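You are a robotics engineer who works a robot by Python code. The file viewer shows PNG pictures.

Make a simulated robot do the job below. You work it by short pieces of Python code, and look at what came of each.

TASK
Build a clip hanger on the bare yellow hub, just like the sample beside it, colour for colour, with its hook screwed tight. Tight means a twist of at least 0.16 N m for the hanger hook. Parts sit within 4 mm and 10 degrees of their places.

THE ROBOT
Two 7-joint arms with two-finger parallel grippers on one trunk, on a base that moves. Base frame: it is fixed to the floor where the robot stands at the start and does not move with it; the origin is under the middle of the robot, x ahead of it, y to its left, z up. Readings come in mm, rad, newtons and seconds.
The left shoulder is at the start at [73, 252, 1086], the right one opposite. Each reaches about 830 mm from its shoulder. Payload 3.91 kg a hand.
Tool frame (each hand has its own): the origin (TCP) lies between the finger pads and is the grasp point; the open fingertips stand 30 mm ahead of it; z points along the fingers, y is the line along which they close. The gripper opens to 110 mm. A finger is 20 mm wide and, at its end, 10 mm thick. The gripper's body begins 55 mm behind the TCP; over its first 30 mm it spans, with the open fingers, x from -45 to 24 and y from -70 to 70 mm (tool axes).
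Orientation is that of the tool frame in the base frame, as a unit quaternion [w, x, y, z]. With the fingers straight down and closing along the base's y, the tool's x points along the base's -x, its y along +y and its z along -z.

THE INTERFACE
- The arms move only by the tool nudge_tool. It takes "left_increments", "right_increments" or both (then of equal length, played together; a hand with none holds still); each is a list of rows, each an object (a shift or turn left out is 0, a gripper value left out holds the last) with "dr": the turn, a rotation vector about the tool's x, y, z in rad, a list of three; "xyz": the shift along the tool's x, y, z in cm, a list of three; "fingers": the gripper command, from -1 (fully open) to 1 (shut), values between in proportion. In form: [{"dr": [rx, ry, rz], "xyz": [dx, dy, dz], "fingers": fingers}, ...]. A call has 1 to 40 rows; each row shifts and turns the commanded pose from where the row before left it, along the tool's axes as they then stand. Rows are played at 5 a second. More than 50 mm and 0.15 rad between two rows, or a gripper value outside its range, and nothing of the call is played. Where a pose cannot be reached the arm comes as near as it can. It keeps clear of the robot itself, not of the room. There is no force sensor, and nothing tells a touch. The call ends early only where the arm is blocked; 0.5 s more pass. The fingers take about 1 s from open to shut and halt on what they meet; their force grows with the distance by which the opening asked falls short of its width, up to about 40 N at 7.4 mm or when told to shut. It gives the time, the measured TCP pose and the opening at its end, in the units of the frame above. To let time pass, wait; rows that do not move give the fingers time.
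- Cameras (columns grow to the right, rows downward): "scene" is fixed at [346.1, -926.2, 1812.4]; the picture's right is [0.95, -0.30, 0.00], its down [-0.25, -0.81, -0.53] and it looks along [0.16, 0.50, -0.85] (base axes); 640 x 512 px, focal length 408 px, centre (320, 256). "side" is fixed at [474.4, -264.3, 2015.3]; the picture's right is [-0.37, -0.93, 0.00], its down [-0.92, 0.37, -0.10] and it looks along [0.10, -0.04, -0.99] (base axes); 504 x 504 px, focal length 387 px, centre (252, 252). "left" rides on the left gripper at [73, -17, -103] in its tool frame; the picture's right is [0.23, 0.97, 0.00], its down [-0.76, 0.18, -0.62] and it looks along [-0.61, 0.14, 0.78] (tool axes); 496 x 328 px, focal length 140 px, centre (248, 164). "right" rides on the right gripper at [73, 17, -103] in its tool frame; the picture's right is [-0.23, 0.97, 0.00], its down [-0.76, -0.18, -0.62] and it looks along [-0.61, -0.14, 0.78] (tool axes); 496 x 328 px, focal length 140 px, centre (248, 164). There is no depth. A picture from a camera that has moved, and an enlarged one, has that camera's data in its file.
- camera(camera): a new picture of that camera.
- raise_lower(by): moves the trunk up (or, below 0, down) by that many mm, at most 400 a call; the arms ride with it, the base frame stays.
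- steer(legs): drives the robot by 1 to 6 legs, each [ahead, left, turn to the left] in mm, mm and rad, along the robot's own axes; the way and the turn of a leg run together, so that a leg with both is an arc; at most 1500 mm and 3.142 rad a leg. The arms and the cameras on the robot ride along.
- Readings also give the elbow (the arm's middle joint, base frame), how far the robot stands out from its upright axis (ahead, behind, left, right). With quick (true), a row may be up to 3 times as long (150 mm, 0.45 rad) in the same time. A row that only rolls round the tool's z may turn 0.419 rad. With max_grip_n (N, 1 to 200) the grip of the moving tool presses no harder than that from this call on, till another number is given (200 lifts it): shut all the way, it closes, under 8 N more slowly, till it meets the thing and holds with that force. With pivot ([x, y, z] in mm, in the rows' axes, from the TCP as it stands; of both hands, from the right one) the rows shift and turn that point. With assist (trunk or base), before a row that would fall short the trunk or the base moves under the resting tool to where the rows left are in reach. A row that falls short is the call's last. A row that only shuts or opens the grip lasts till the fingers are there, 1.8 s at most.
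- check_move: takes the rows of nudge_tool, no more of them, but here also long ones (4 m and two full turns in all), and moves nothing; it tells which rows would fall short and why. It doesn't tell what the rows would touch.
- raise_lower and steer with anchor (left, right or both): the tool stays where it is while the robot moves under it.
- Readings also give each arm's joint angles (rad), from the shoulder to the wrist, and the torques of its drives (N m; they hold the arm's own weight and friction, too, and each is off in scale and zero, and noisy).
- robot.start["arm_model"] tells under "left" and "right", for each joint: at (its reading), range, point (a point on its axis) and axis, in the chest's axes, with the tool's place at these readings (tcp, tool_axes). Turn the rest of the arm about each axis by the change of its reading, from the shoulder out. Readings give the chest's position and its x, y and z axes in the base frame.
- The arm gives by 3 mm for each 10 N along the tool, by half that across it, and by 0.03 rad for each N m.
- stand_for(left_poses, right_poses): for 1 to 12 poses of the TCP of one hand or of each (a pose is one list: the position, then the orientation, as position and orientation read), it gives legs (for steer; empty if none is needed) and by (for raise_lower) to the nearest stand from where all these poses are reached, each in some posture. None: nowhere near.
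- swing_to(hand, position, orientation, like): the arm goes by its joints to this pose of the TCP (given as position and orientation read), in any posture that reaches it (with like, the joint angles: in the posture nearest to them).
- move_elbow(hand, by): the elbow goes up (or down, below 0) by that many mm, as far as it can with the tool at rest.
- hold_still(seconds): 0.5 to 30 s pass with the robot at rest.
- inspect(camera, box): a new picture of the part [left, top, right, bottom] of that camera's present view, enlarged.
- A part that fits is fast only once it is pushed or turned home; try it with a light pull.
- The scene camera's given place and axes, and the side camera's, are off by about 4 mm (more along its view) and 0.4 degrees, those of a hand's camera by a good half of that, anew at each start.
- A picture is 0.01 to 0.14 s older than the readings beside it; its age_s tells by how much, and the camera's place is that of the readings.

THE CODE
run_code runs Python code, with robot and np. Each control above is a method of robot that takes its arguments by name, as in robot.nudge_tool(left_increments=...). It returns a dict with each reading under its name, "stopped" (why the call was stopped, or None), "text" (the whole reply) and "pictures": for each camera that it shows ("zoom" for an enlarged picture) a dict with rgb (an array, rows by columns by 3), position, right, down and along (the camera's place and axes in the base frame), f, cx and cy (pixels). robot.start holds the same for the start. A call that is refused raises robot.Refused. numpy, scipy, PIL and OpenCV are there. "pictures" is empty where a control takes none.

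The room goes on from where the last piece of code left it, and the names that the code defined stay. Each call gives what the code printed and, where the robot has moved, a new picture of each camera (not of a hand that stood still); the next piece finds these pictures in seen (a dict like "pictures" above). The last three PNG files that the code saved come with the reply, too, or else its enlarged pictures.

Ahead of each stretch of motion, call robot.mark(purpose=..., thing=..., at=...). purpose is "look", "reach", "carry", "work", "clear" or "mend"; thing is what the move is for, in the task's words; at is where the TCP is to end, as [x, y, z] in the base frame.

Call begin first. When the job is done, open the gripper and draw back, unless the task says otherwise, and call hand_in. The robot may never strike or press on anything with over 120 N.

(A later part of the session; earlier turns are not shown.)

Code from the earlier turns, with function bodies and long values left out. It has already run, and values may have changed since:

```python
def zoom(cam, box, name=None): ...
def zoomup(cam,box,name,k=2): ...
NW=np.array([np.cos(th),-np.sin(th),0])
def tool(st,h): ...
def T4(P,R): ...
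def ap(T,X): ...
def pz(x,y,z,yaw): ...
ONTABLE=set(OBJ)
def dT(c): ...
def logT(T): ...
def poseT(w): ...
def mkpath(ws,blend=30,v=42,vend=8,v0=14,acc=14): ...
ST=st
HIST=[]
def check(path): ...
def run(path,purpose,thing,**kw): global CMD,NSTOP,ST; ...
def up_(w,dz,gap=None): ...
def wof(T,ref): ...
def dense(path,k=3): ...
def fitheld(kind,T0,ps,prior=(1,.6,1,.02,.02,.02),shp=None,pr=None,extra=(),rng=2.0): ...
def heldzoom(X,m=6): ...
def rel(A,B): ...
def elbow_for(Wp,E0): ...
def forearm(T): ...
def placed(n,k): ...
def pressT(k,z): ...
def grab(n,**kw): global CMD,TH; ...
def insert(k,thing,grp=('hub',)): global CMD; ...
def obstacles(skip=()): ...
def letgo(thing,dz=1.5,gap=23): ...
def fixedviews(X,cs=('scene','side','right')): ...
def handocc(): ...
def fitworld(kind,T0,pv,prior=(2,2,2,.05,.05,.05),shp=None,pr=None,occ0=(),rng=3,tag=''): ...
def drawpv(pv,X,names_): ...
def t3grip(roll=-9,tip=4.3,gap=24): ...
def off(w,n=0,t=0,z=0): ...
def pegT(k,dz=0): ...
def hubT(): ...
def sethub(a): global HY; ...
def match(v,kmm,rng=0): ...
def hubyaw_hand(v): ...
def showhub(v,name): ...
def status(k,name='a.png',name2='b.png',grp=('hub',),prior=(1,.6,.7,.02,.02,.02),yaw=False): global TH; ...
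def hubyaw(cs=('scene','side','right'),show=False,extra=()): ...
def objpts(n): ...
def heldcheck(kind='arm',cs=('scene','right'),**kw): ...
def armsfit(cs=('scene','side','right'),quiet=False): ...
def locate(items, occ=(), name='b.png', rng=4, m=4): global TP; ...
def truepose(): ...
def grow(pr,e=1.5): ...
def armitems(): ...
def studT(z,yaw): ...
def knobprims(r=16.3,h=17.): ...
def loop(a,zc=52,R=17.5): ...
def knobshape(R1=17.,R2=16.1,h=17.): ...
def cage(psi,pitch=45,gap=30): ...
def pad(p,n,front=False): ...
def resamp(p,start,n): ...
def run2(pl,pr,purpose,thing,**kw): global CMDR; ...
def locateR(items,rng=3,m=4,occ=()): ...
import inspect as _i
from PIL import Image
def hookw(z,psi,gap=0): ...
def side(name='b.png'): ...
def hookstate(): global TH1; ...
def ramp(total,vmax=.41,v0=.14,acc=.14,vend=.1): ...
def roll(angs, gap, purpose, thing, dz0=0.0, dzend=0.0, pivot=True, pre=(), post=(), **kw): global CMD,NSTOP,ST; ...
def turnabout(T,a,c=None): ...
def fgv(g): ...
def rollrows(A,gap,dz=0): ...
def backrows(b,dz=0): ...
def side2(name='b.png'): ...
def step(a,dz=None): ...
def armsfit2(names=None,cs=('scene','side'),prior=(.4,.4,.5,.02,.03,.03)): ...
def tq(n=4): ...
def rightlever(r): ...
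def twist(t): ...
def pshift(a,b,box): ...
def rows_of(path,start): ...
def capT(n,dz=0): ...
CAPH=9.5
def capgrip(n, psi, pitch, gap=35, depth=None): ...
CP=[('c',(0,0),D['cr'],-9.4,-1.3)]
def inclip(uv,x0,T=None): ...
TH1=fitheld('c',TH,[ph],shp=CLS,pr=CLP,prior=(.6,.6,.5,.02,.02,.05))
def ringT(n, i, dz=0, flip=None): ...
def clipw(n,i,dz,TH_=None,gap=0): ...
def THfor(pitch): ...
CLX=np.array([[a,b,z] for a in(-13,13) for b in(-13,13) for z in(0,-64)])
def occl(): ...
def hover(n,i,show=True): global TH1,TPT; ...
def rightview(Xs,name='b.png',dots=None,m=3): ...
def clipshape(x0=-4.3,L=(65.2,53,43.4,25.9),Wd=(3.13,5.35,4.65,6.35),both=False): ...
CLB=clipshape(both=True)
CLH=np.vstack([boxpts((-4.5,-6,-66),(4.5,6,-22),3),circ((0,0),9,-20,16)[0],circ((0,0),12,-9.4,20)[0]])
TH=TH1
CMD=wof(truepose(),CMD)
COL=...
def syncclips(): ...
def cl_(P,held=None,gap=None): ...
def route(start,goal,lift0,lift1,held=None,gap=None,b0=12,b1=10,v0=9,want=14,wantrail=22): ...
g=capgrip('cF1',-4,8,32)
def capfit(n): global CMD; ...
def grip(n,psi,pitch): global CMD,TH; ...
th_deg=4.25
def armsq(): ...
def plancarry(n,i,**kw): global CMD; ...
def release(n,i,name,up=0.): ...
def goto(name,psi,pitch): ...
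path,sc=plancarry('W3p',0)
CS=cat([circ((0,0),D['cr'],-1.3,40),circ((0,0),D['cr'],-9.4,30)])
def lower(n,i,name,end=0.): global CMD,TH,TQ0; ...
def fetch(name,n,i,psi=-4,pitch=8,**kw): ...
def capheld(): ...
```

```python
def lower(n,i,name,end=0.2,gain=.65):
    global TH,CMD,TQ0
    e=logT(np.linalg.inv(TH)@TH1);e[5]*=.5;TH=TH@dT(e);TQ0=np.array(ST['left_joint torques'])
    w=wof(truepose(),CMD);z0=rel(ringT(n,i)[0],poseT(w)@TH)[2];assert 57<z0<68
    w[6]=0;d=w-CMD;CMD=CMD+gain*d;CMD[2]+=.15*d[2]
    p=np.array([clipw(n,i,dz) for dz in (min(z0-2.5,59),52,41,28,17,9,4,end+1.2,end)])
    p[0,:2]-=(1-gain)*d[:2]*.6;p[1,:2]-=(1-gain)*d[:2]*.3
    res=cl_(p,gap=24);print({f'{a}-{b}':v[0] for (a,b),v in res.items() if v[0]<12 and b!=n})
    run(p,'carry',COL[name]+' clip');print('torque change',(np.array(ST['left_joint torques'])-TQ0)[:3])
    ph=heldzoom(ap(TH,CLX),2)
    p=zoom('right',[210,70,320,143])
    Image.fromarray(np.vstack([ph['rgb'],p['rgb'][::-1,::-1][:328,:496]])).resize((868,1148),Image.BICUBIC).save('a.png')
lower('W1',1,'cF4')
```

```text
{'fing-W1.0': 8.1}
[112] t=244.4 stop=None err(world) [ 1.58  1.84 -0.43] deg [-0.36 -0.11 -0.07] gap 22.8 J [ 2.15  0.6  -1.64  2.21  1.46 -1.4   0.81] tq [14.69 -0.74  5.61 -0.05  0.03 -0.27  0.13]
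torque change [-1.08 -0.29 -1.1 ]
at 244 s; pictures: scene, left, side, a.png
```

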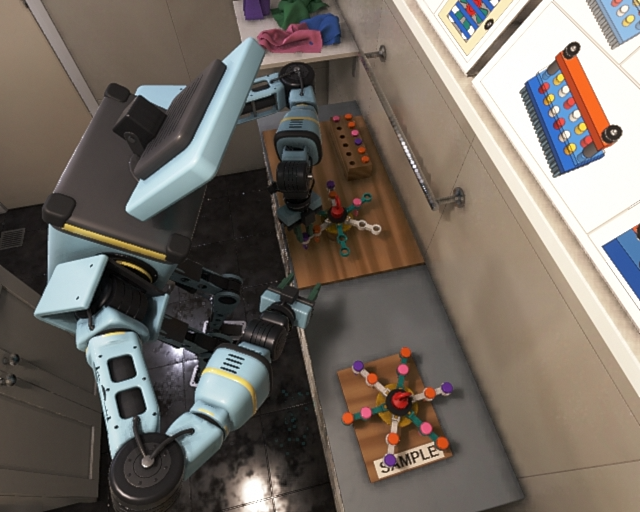

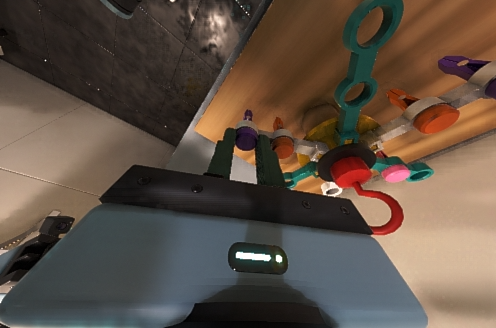

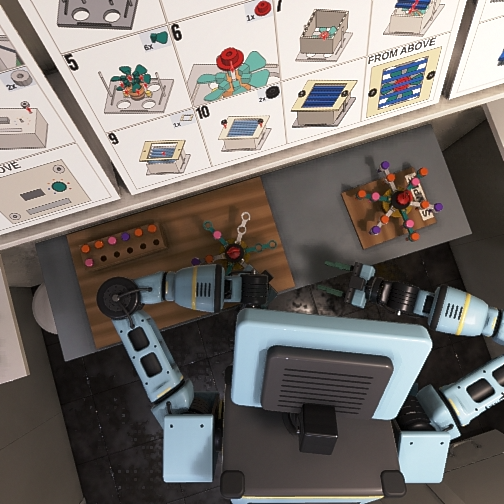

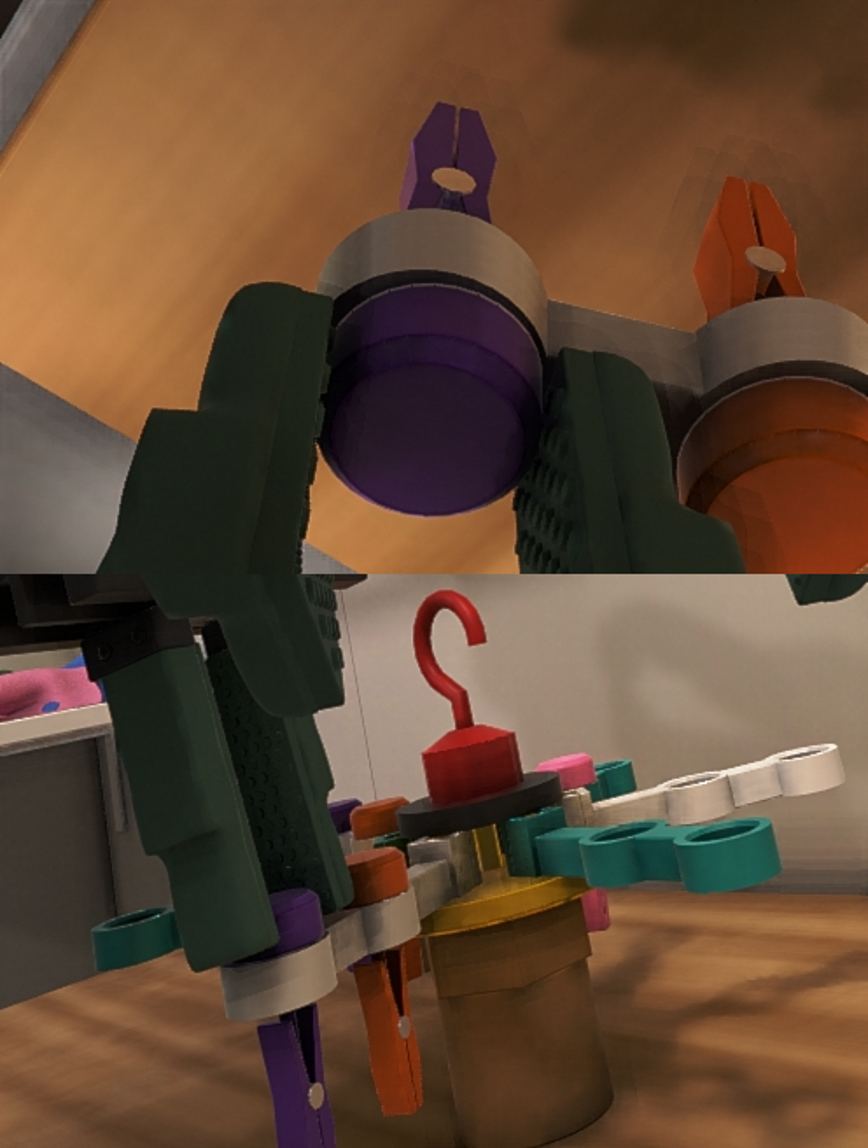

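```python
release('W1',1,'cF4',0.8)
Tc=fetch('cF5','T2p',0)
```

```text
[113] t=245.1 stop=None err(world) [ 1.58  0.74 -0.43] deg [-0.2  -0.09 -0.23] gap 31.8 J [ 2.15  0.61 -1.64  2.21  1.47 -1.4   0.8 ] tq [15.34 -1.36  6.71 -0.21 -0.02 -0.03  0.07]
route (0, 0.5, 4) rows 19 score 1.7 {'fing-W3p.1': 15.7}
[114] t=249.4 stop=None err(world) [-0.28  1.3   0.9 ] deg [-0.15  0.32 -0.26] gap 31.8 J [ 2.    1.49 -1.52  1.53  1.52 -1.38  0.35] tq [ 9.29  1.14  7.14 -0.35 -0.01  0.17  0.  ]
locate: vs reading [ 0.83 -0.99 -0.03] sd [0.12 0.09 0.19] n [55, 55, 20, 51, 46] med 0.84 true-cmd [-1.44  0.36 -0.05 -0.11 -0.34  0.31]
[115] t=251.2 stop=None err(world) [ 2.12  0.5  -0.3 ] deg [ 0.02 -0.26  0.33] gap 22.8 J [ 1.97  1.48 -1.53  1.52  1.51 -1.34  0.36] tq [ 9.84  2.66  7.49  0.3  -0.01  0.07  0.04]
held shift [-1.99 -0.03  0.69] deg [ 0.   -0.09  0.  ] sd [0.32 0.11 0.45 0.28 0.26 0.06] n 43 med 0.62
hub 21.25 yaws [-0.09  0.29  0.22  0.07 -0.03 -0.46] droop [-0.62 -0.14 -0.29 -0.41 -0.39 -0.19] z [0.27 0.16 0.53 0.31 0.3  0.54]
route (0, 0.5, 4) rows 16 score 3.7 {}
hover [ 542.11 -215.16  953.04   51.46    8.      0.      0.  ]
check: every row is in reach
[116] t=255.7 stop=None err(world) [ 2.39  0.56 -3.84] deg [ 0.28 -0.4   0.01] gap 22.8 J [ 2.2   0.74 -1.51  2.16  1.63 -1.77  2.68] tq [14.51 -0.71  5.8  -0.23 -0.03 -0.12  0.02]
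held shift [-1.99 -0.   -0.02] deg [-0.01  0.37  0.15] sd [0.22 0.08 0.32 0.17 0.12 1.59] n 94 med 0.51
locate: vs reading [ 0.47 -0.58  0.07] sd [0.11 0.08 0.14] n [78, 23, 102, 68, 117, 48] med 0.55 true-cmd [ 2.84 -1.13 -4.12  0.03  0.41  0.15]
cap vs seat [-0.93 -2.98 58.37 -0.15 -0.03  0.16] tip [-0.89 -3.16 -5.63]
at 256 s; pictures: scene, left, side, a.png
```

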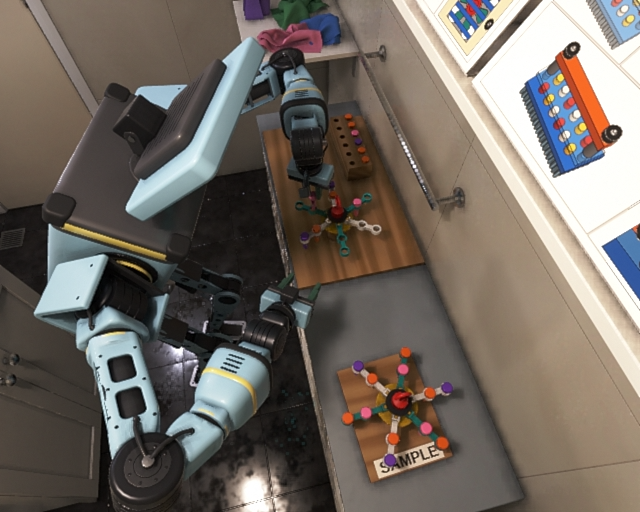

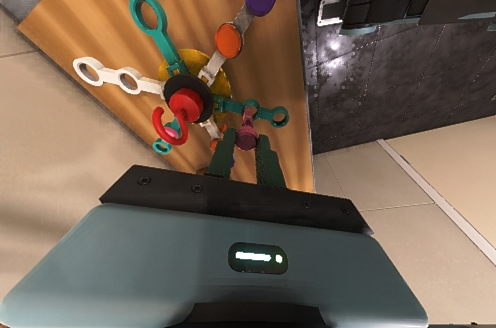

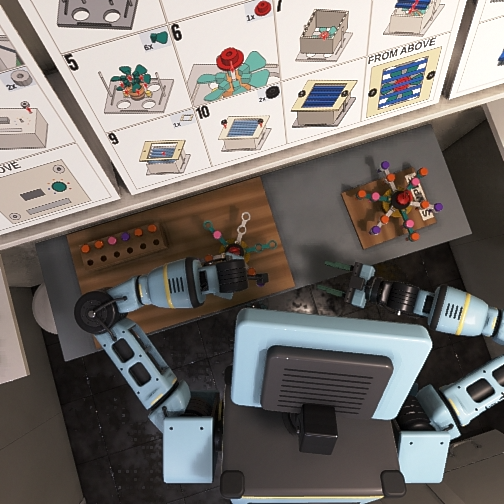

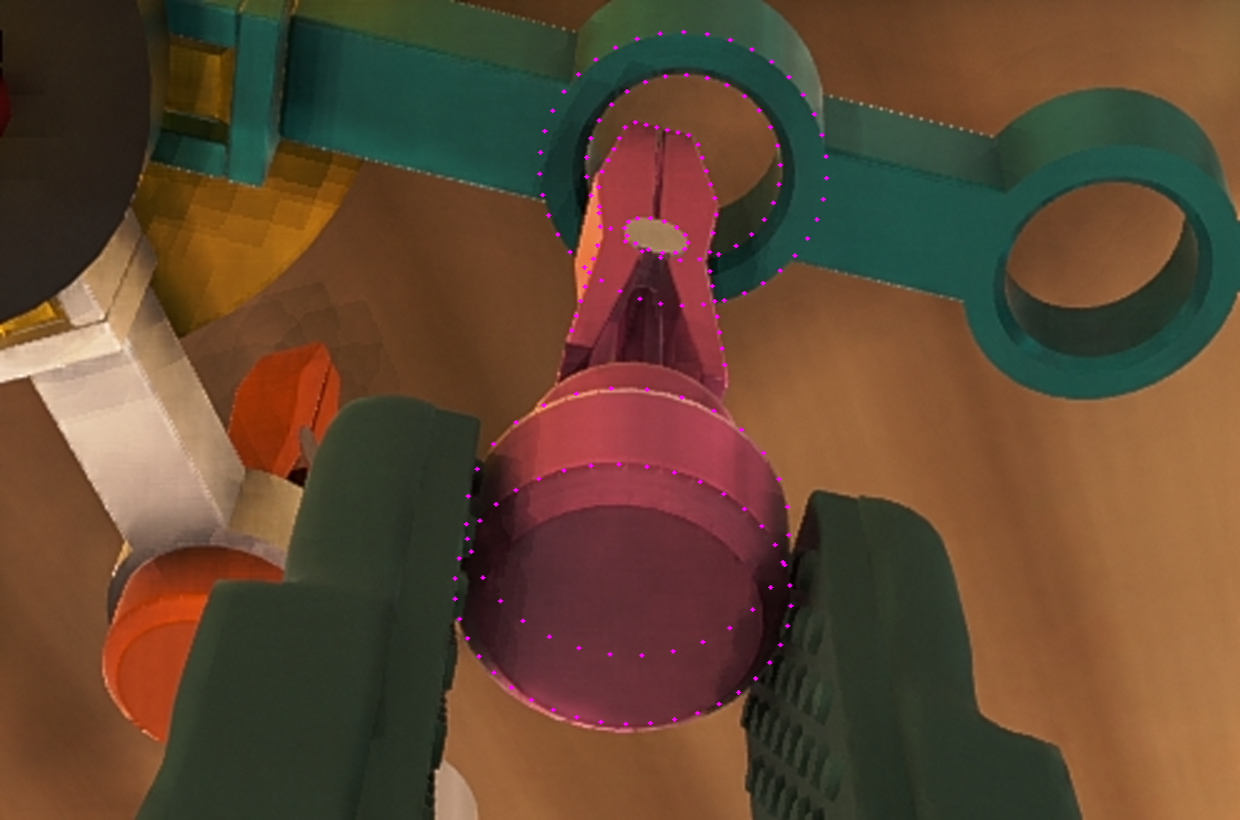

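```python
lower('T2p',0,'cF5',gain=.7)
```

```text
{'body-hook': 8.0}
[117] t=257.6 stop=None err(world) [0.94 1.32 1.05] deg [ 0.09 -0.12  0.1 ] gap 22.8 J [ 2.11  0.75 -1.6   2.18  1.49 -1.68  2.69] tq [14.4  -0.07  6.38  0.28 -0.1  -0.04  0.08]
torque change [-0.11  0.64  0.58]
at 258 s; pictures: scene, left, side, a.png
```

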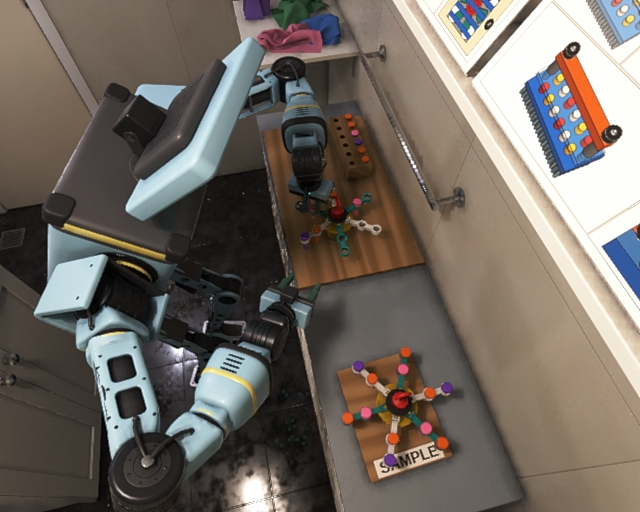

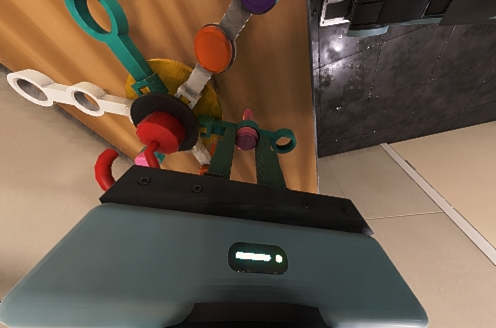

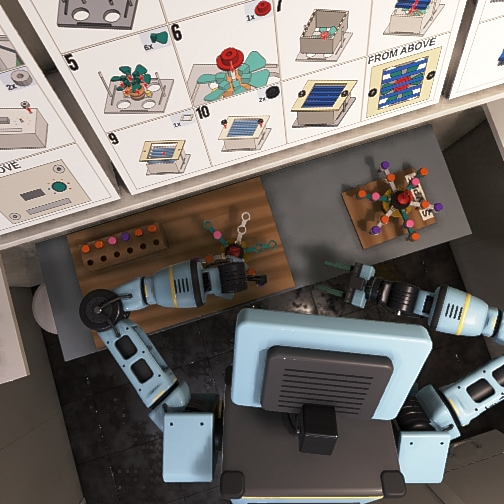

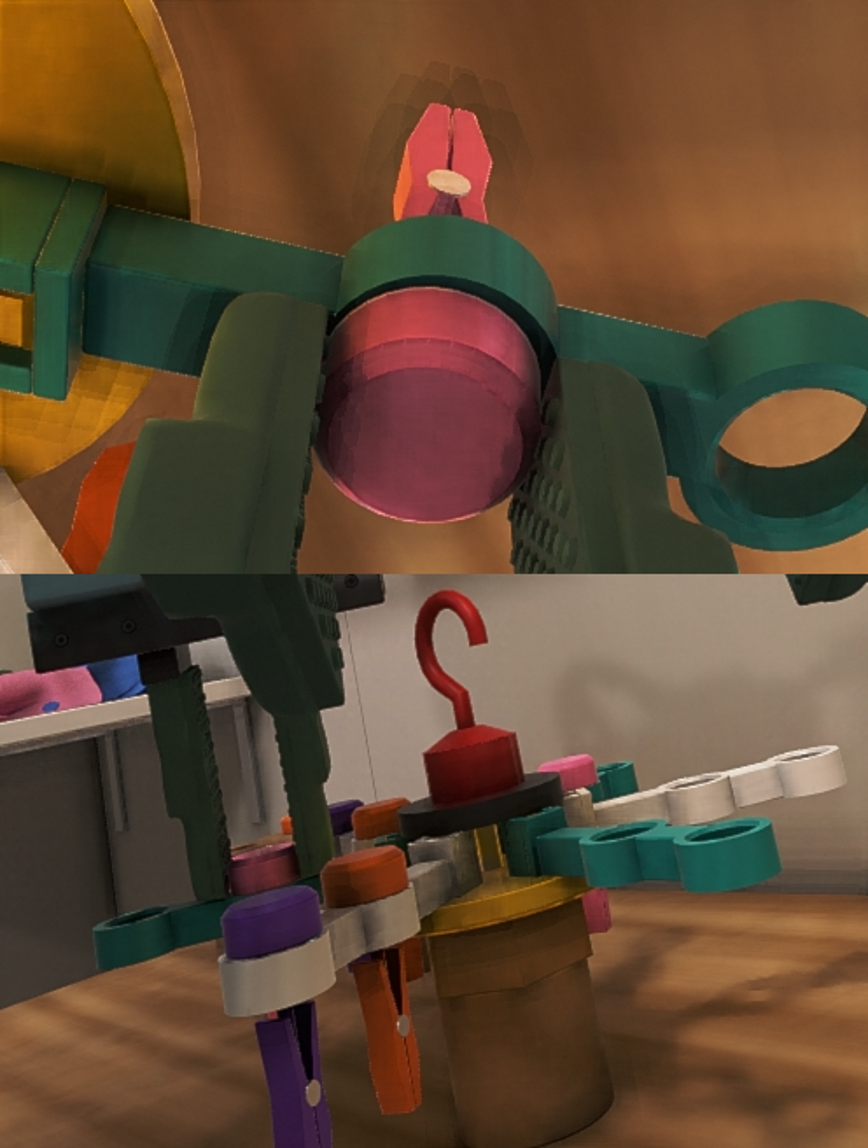

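```python
release('T2p',0,'cF5',1.0)
def capgrip(n,psi,pitch,gap=35,depth=None):
    sh=2.0 if pitch>12 else 0.
    d=CAPH-1.7-(9.6-sh)*np.sin(np.radians(abs(pitch)))
    w=np.array([0,0,0,psi,pitch,0,gap],float);R=poseT(w)[:3,:3]
    w[:3]=capT(n,-d)[:3,3]-R@np.array([sh,0,30.]);return w
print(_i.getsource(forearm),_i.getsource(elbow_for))
print('elbow',ST['left_elbow'],elbow_for(T4(*tool(ST,'left'))))
for n in ('cB0','cB1','cB5'):
    g=capgrip(n,-4,18,32);res=cl_(np.array([g,up_(g,30),up_(g,66),up_(g,82)]));print(n,{f'{a}-{b}':v for (a,b),v in res.items() if v[0]<30 and b!=n})
g=capgrip('cB1',-4,18,32);path,sc=route(CMD,up_(g,15),26,14,b0=10);check(path)
```

```text
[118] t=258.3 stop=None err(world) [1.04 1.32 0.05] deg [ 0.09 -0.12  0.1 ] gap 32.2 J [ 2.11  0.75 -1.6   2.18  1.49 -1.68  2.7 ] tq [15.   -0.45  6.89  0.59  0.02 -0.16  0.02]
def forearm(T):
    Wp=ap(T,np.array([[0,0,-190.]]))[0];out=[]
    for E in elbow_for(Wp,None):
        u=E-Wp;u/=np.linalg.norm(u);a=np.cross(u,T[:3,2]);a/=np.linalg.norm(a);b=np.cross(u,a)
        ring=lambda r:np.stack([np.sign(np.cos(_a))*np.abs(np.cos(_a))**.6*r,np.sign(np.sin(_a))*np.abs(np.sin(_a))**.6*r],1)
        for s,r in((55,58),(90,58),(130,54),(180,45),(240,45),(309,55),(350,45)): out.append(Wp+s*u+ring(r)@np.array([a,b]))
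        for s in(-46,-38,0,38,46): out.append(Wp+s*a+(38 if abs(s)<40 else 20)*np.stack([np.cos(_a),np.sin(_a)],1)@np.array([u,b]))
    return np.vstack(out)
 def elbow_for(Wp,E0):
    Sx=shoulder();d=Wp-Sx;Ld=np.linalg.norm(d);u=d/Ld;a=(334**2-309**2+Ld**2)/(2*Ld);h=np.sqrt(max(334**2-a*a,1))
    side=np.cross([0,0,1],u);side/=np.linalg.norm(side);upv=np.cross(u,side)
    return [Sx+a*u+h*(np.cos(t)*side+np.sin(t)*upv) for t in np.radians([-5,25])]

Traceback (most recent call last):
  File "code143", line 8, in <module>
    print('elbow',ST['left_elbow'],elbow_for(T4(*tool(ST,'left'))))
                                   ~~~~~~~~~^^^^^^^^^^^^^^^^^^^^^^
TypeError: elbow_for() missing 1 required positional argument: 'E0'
at 258 s; pictures: scene, left, side
```

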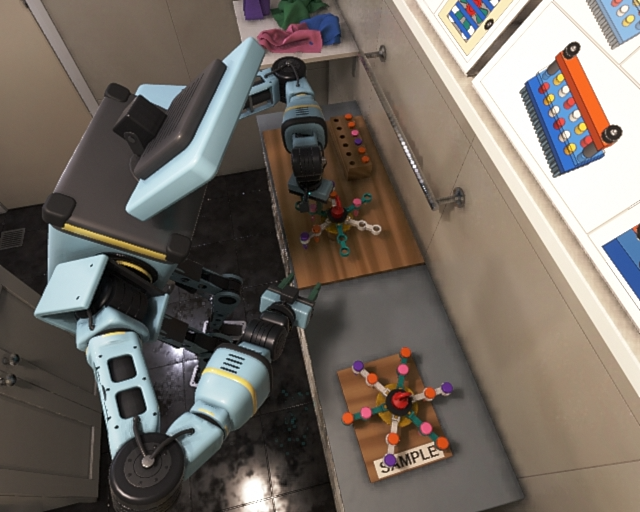

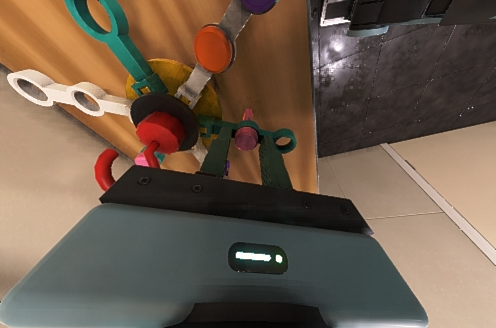

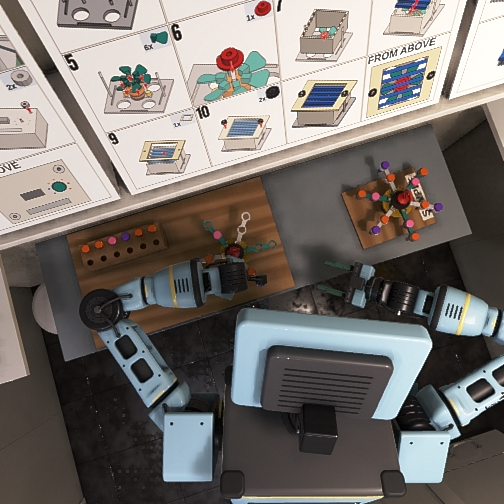

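```python
for c,r in HIST[-26:]:
    if c[0]>700: print(c[:3],r['left_elbow'],elbow_for(ap(poseT(c),np.array([[0,0,-190.]]))[0],None))
for n in ('cB0','cB1','cB5'):
    g=capgrip(n,-4,18,32);res=cl_(np.array([g,up_(g,30),up_(g,66),up_(g,82)]));print(n,{f'{a}-{b}':v for (a,b),v in res.items() if v[0]<30 and b!=n})
g=capgrip('cB1',-4,18,32);path,sc=route(CMD,up_(g,15),26,14,b0=10);check(path)
for n in ('cB5','cB4'):
    g=capgrip(n,-4,18,32);print(robot.check_move(left_increments=rows_of([up_(g,80),g],CMD))['text'][:200])
```

```text
[726.34  -6.44 875.6 ] [480.6, 213.5, 1088.7] [array([ 479.51,  211.72, 1054.44]), array([ 486.07,  191.64, 1169.7 ])]
[726.34  -6.44 861.6 ] [478.3, 212.2, 1085.5] [array([ 478.86,  211.24, 1046.98]), array([ 488.92,  191.35, 1161.78])]
[729.58  35.4  875.6 ] [464.7, 229.7, 1086.0] [array([ 460.96,  228.87, 1054.77]), array([ 469.09,  209.74, 1168.25])]
[729.58  35.4  861.6 ] [466.2, 227.8, 1080.8] [array([ 460.38,  228.33, 1047.33]), array([ 471.88,  209.69, 1160.35])]
[732.68  77.2  875.6 ] [444.3, 245.9, 1086.2] [array([ 444.14,  242.38, 1055.29]), array([ 453.55,  224.46, 1165.97])]
[732.68  77.2  861.6 ] [448.2, 242.5, 1082.4] [array([ 443.64,  241.78, 1047.86]), array([ 456.2 ,  224.61, 1158.1 ])]
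[735.82 119.12 875.6 ] [428.6, 254.6, 1086.8] [array([ 429.95,  252.5 , 1056.  ]), array([ 440.28,  235.99, 1162.75])]
[735.82 119.12 861.6 ] [432.5, 254.8, 1080.6] [array([ 429.54,  251.86, 1048.61]), array([ 442.76,  236.3 , 1154.92])]
[738.98 160.8  875.6 ] [421.0, 259.3, 1081.8] [array([ 419.24,  259.47, 1056.94]), array([ 430.1 ,  244.51, 1158.5 ])]
[738.98 160.8  861.6 ] [419.6, 259.7, 1078.5] [array([ 418.94,  258.8 , 1049.57]), array([ 432.38,  244.91, 1150.71])]
cB0 {'body-rail': (12.4, 3), 'wrist-rail': (16.8, 3), 'fing-rack': (1.7, 0), 'fing-cB1': (4.0, 0), 'forearm-rail': (23.3, 1)}
cB1 {'body-rail': (12.4, 3), 'wrist-rail': (16.8, 3), 'fing-rack': (1.7, 0), 'fing-cB0': (4.0, 0), 'fing-cB2': (4.1, 0), 'forearm-rail': (23.8, 1)}
cB5 {'body-rail': (12.4, 3), 'wrist-rail': (16.8, 3), 'fing-rack': (1.7, 0), 'fing-cB4': (3.9, 0)}
route (0, 0.5, 20) rows 15 score 4.7 {'forearm-rail': 29.0}
check: every row is in reach
every row is in reach
every row is in reach
at 258 s; pictures: scene, side
```

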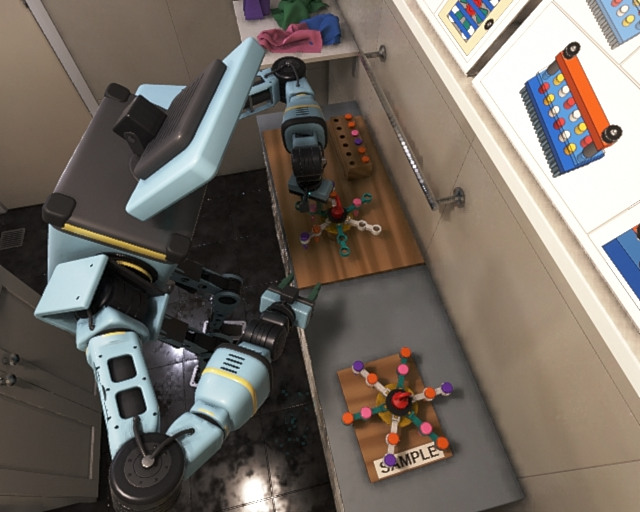

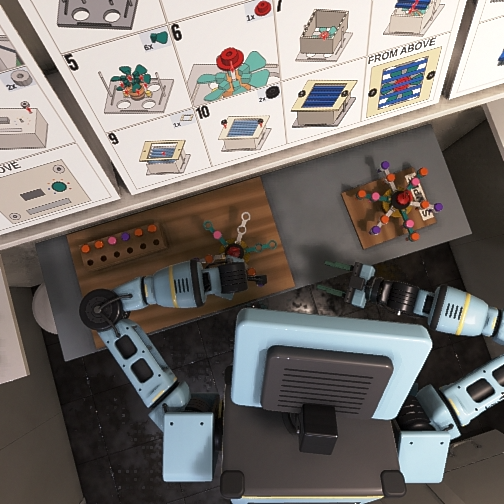

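```python
def route(start,goal,lift0,lift1,held=None,gap=None,b0=12,b1=10,v0=9,want=14,wantrail=22,lead=0.,tail=0.):
    a=up_(start,lift0);b=up_(goal,lift1);best=None;a[:2]-=NW[:2]*lead;b[:2]-=NW[:2]*tail
    d=b[:2]-a[:2];nrm=np.array([-d[1],d[0]])/np.linalg.norm(d)
    if nrm@NW[:2]>0: nrm=-nrm      # + is toward the robot
    ends=cl_(np.array([a,b]),held,gap)
    for o,f,dz in sorted([(o,f,dz) for o in(0,25,-25,50,-50,80,110) for f in((.5,) if o==0 else(.5,.3,.7)) for dz in(4,20)],key=lambda t:abs(t[0])+t[2]*.8+abs(t[1]-.5)*10):
        m=a+(b-a)*f;m[:2]+=nrm*o;m[2]=max(m[2],min(a[2],b[2]))+dz
        p=mkpath([start,a,m,b,goal],blend=[b0,80,b1],v=42,v0=v0,acc=12,vend=7)
        P=dense(p,2);far=np.array([min(np.linalg.norm(w[:2]-start[:2]),np.linalg.norm(w[:2]-goal[:2]))>6 for w in P])
        res=cl_(P[far],held,gap)
        sc=min(v[0]-min(wantrail if k[1] in('rail','wall') else want,ends.get(k,(99,))[0]-2.5) for k,v in res.items())
        if best is None or sc>best[0]: best=(sc,p,(o,f,dz),res)
        if sc>=0: break
    sc,p,par,res=best
    print('route',par,'rows',len(p),'score',round(sc,1),{f'{a}-{b}':v[0] for (a,b),v in sorted(res.items(),key=lambda t:t[1][0]) if v[0]<(30 if b=='rail' else 16)})
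    rr=rows_of(p,start);assert max(np.linalg.norm(q['dr']) for q in rr)<.15 and max(np.linalg.norm(q['xyz']) for q in rr)<5
    return p,sc
def plancarry(n,i,hov=64,lift1=15,**kw):
    global CMD
    armsq();H=clipw(n,i,hov);c=CMD.copy()
    L=np.array([up_(c,z) for z in (7,23,45,64)]);CMD=L[-1]
    try: p,sc=route(L[-1],H,10,lift1,held=ap(TH,CLH),gap=24,b0=14,b1=10,v0=20,lead=22,want=12,**kw)
    finally: CMD=c
    p=np.vstack([L,p]);print('hover',H,{f'{a}-{b}':v[0] for (a,b),v in cl_(p[[3,-2,-1]],gap=24).items() if b=='rail' and v[0]<40});return p,sc
def goto(name,psi,pitch):
    g=capgrip(name,psi,pitch,32);p,sc=route(CMD,up_(g,15),26,14,b0=10);assert sc>-3
    t=robot.check_move(left_increments=rows_of(p,CMD))['text'];assert t.startswith('every row'),t
    run(p,'reach',COL[name]+' clip')
goto('cB1',-4,18);w=capfit('cB1')
zoomup('scene',[320,60,440,170],'b.png',2)
```

```text
route (0, 0.5, 20) rows 15 score 4.7 {'forearm-rail': 29.0}
[119] t=261.8 stop=None err(world) [-0.71  2.3   1.25] deg [ 0.04 -0.08  0.06] gap 32.2 J [ 2.08  1.24 -1.62  1.72  1.32 -1.28  0.84] tq [13.33 -0.72  7.66 -0.09 -0.11  0.19  0.06]
locate: vs reading [ 1.   -0.77 -0.12] sd [0.09 0.08 0.14] n [55, 55, 41, 53, 47] med 0.79 true-cmd [-1.37  1.19  0.73  0.09 -0.03 -0.1 ]
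at 262 s; pictures: scene, left, side, a.png, b.png
```

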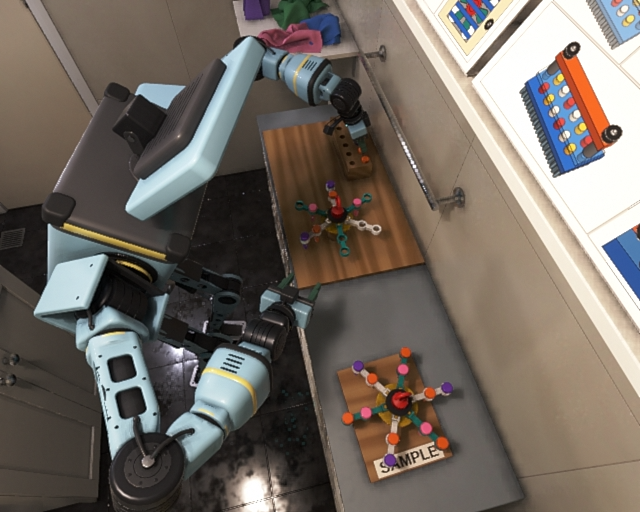

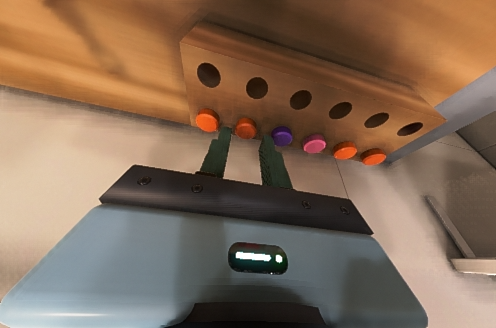

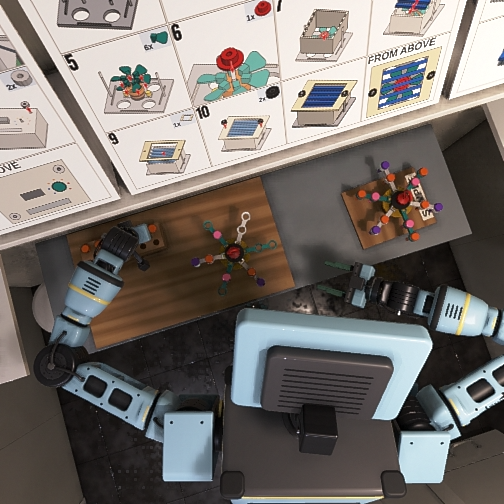

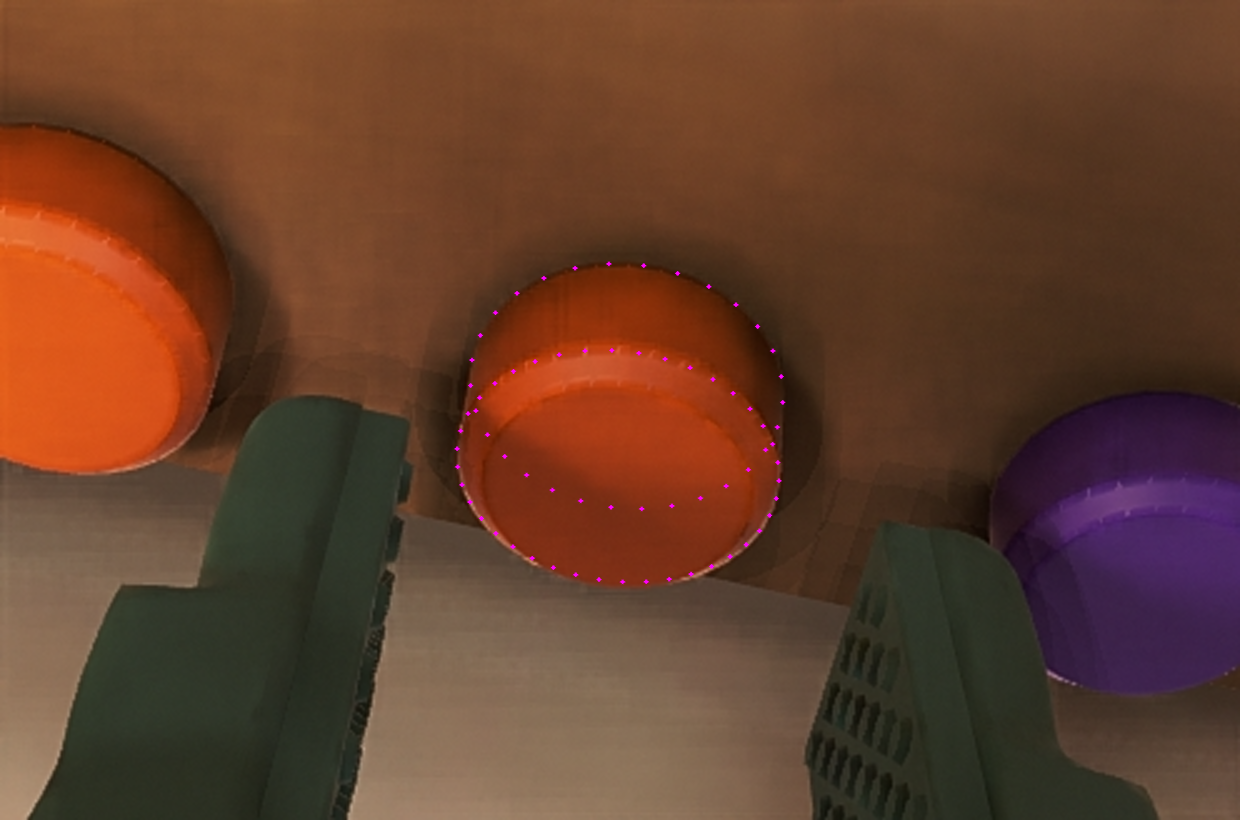

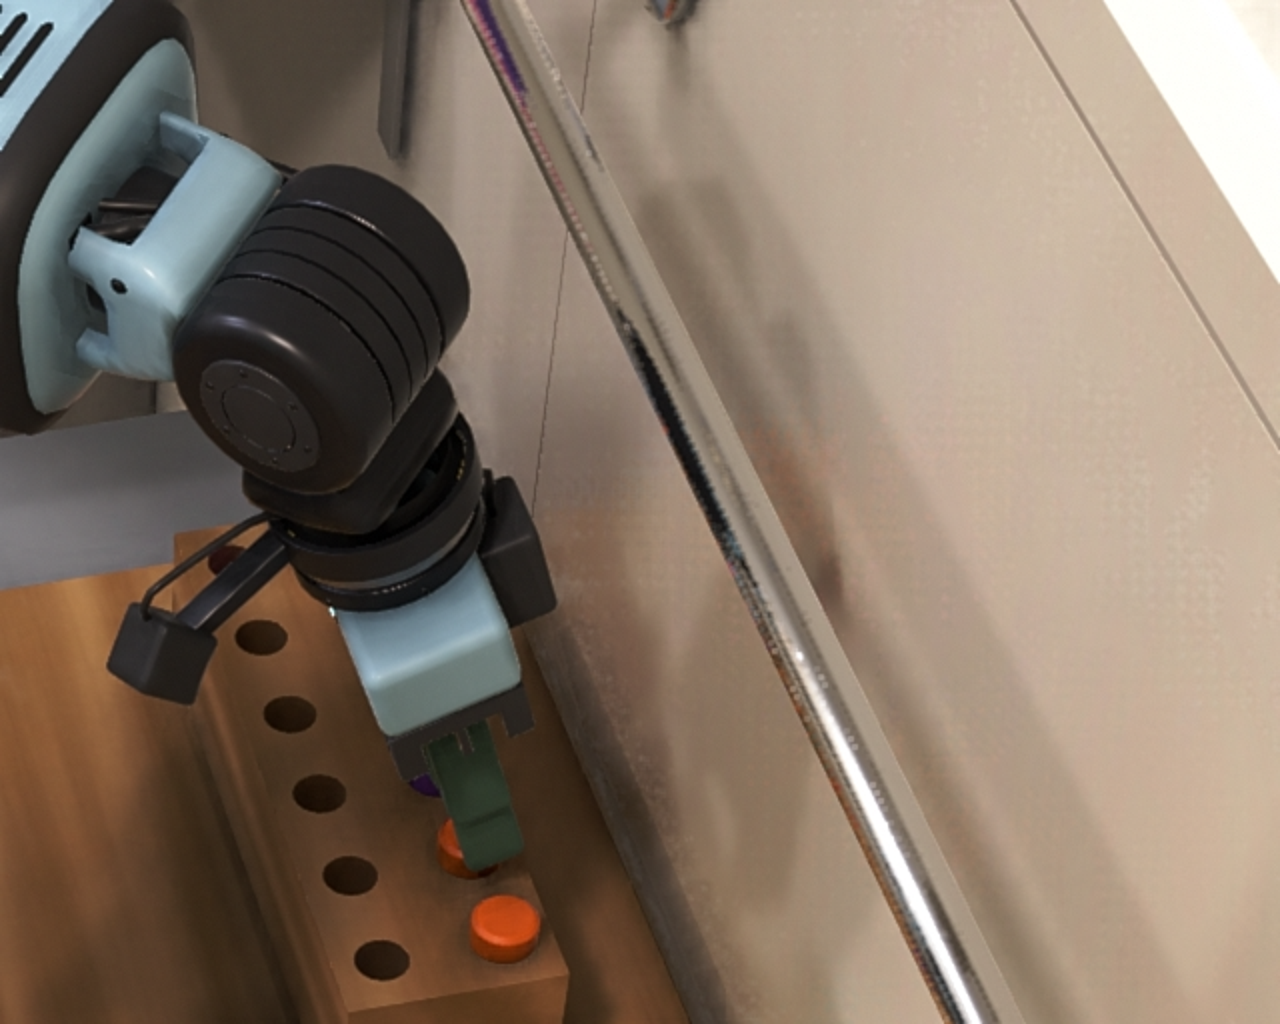

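```python
def grip(n,psi,pitch,gain=.8):
    global CMD,TH
    w=capfit(n);assert np.abs(w[:3]-CMD[:3]).max()<5.5
    CMD=CMD+gain*(w-CMD);g=capgrip(n,psi,pitch,32)
    run(np.array([CMD+(g-CMD)*s for s in (.45,.85,1)]+[up_(g,0,0)]),'reach',COL[n]+' clip')
    assert 21.5<ST['left_finger_gap']<24.5
    TH=np.linalg.inv(poseT(CMD))@pz(*capT(n)[:3,3],np.radians(-th_deg));ONTABLE.discard(n)
def carry(name,n,i,**kw):
    e=capheld();assert np.abs(e[:3]).max()<3
    p,sc=plancarry(n,i,**kw);assert sc>-2
    assert robot.check_move(left_increments=rows_of(p,CMD))['text'].startswith('every row')
    run(p,'carry',COL[name]+' clip');return hover(n,i)
grip('cB1',-4,18)
Tc=carry('cB1','T2p',1)
pcR,pR=rightview(ap(Tc,CLX),dots=ap(Tc,CLB[0]))
```

```text
locate: vs reading [ 0.99 -0.77 -0.12] sd [0.09 0.08 0.14] n [55, 55, 41, 53, 47] med 0.74 true-cmd [-1.36  1.18  0.73  0.09 -0.03 -0.1 ]
[120] t=263.5 stop=None err(world) [-0.91  0.7   0.25] deg [ 0.04 -0.08  0.06] gap 22.8 J [ 2.05  1.23 -1.63  1.72  1.3  -1.25  0.85] tq [13.06 -0.02  7.88  0.12 -0.18  0.15  0.04]
held shift [ 0.11 -0.07  0.66] deg [-0.04 -0.13  0.  ] sd [0.42 0.11 0.43 0.27 0.26 0.06] n 45 med 0.73
hub 21.36 yaws [-0.1   0.27  0.25  0.04 -0.07 -0.38] droop [-0.61 -0.13 -0.26 -0.37 -0.37 -0.28] z [0.22 0.17 0.54 0.37 0.12 0.46]
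route (-50, 0.5, 20) rows 14 score -0.6 {'held-rack': 11.4, 'held-W3p.1': 12.5, 'body-rail': 27.9, 'wrist-rail': 29.2}
hover [ 507.31 -191.48  955.17   51.54   18.     -0.      0.  ] {'body-rail': 25.6, 'wrist-rail': 22.8, 'forearm-rail': 31.9}
[121] t=267.6 stop=None err(world) [ 2.19 -0.42  0.23] deg [ 0.17 -0.07 -0.01] gap 22.8 J [ 2.45  0.69 -1.75  2.31  1.71 -1.74  2.85] tq [13.63 -2.38  5.95 -1.17  0.04 -0.3   0.06]
held shift [0.33 0.05 0.34] deg [-0.52  0.25 -0.09] sd [0.28 0.09 0.29 0.18 0.14 1.68] n 94 med 0.58
locate: vs reading [ 1.1   0.65 -0.17] sd [0.12 0.08 0.18] n [62, 12, 95, 42, 106, 83] med 0.68 true-cmd [ 1.09 -1.07 -0.29  0.06  0.08 -0.04]
cap vs seat [ 0.21 -1.44 64.06 -0.48  0.17 -0.02] tip [ 0.02 -1.98  0.07]
at 268 s; pictures: scene, left, side, a.png, b.png
```

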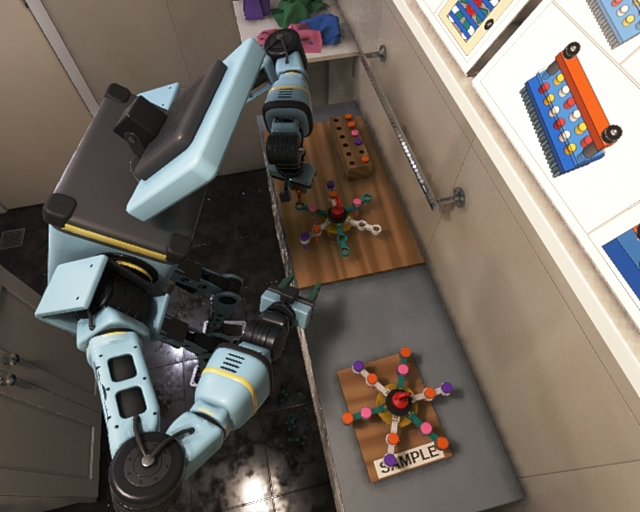

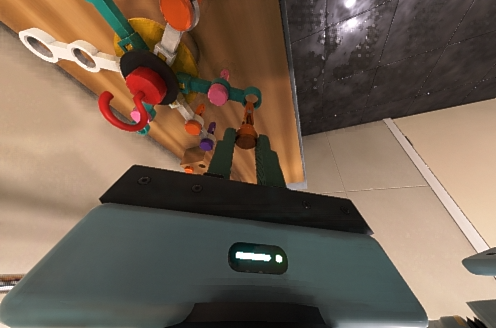

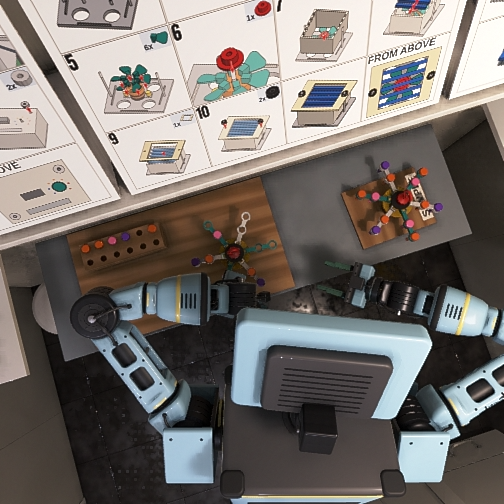

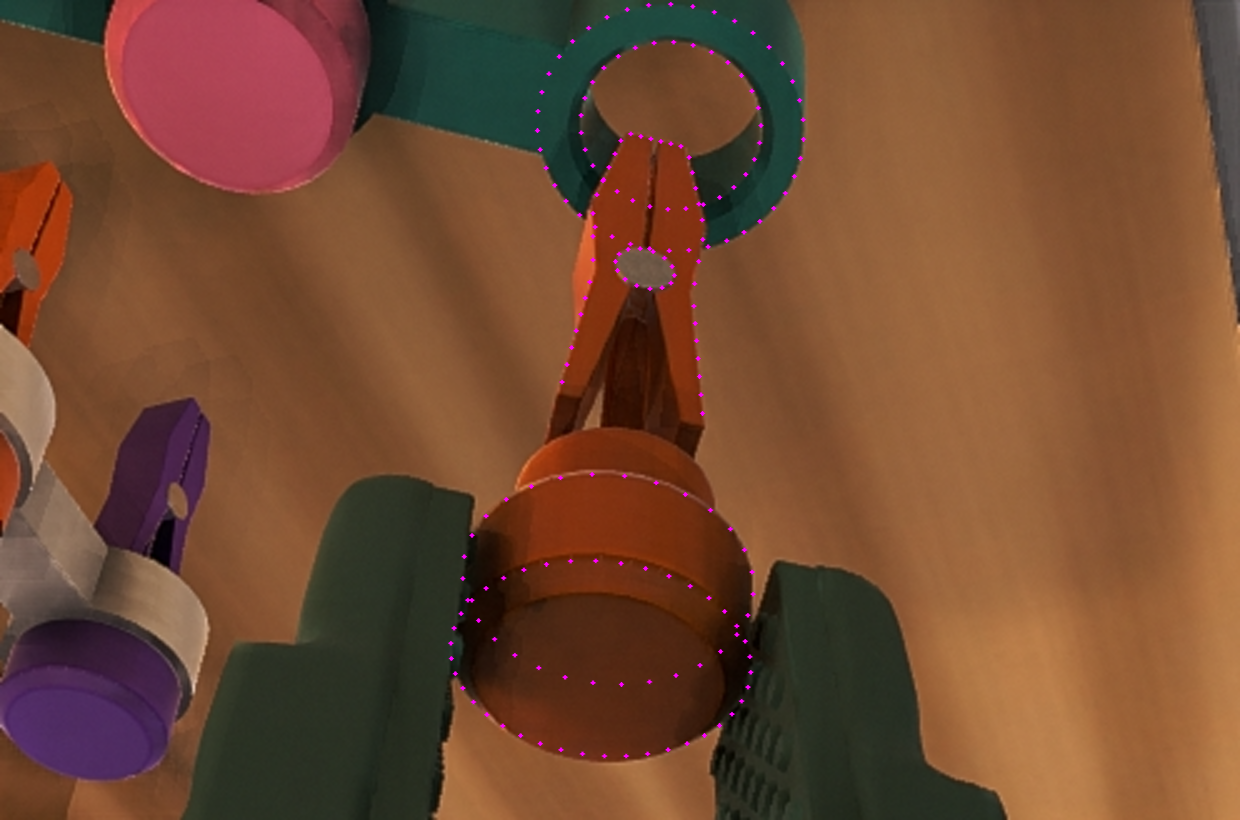

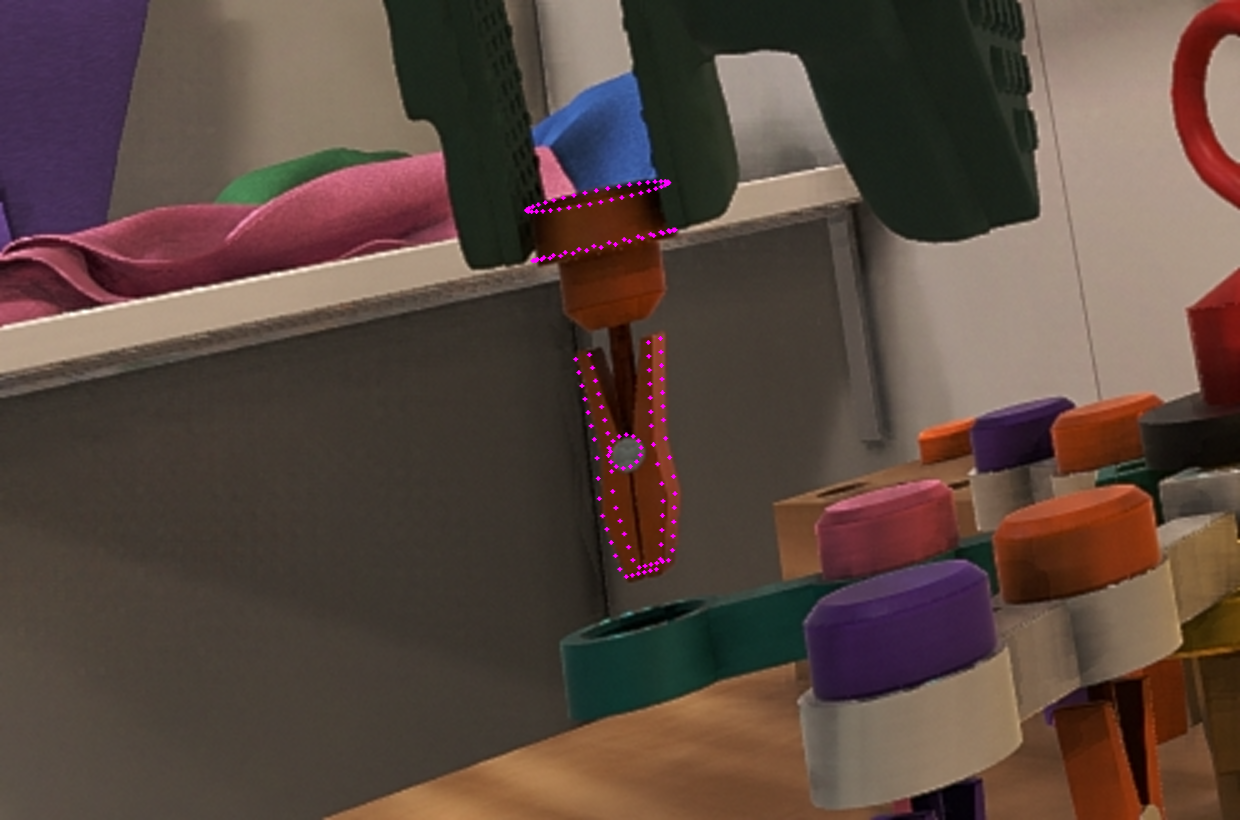

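```python
lower('T2p',1,'cB1',gain=.7)
```

```text
{'fing-T2p.0': 7.9}
[122] t=269.6 stop=None err(world) [-0.66  1.68  1.21] deg [-0.37 -0.33  0.05] gap 22.8 J [ 2.31  0.68 -1.83  2.33  1.52 -1.67  2.91] tq [14.14 -1.11  6.2  -0.15  0.01 -0.22  0.13]
torque change [0.51 1.27 0.25]
at 270 s; pictures: scene, left, side, a.png
```

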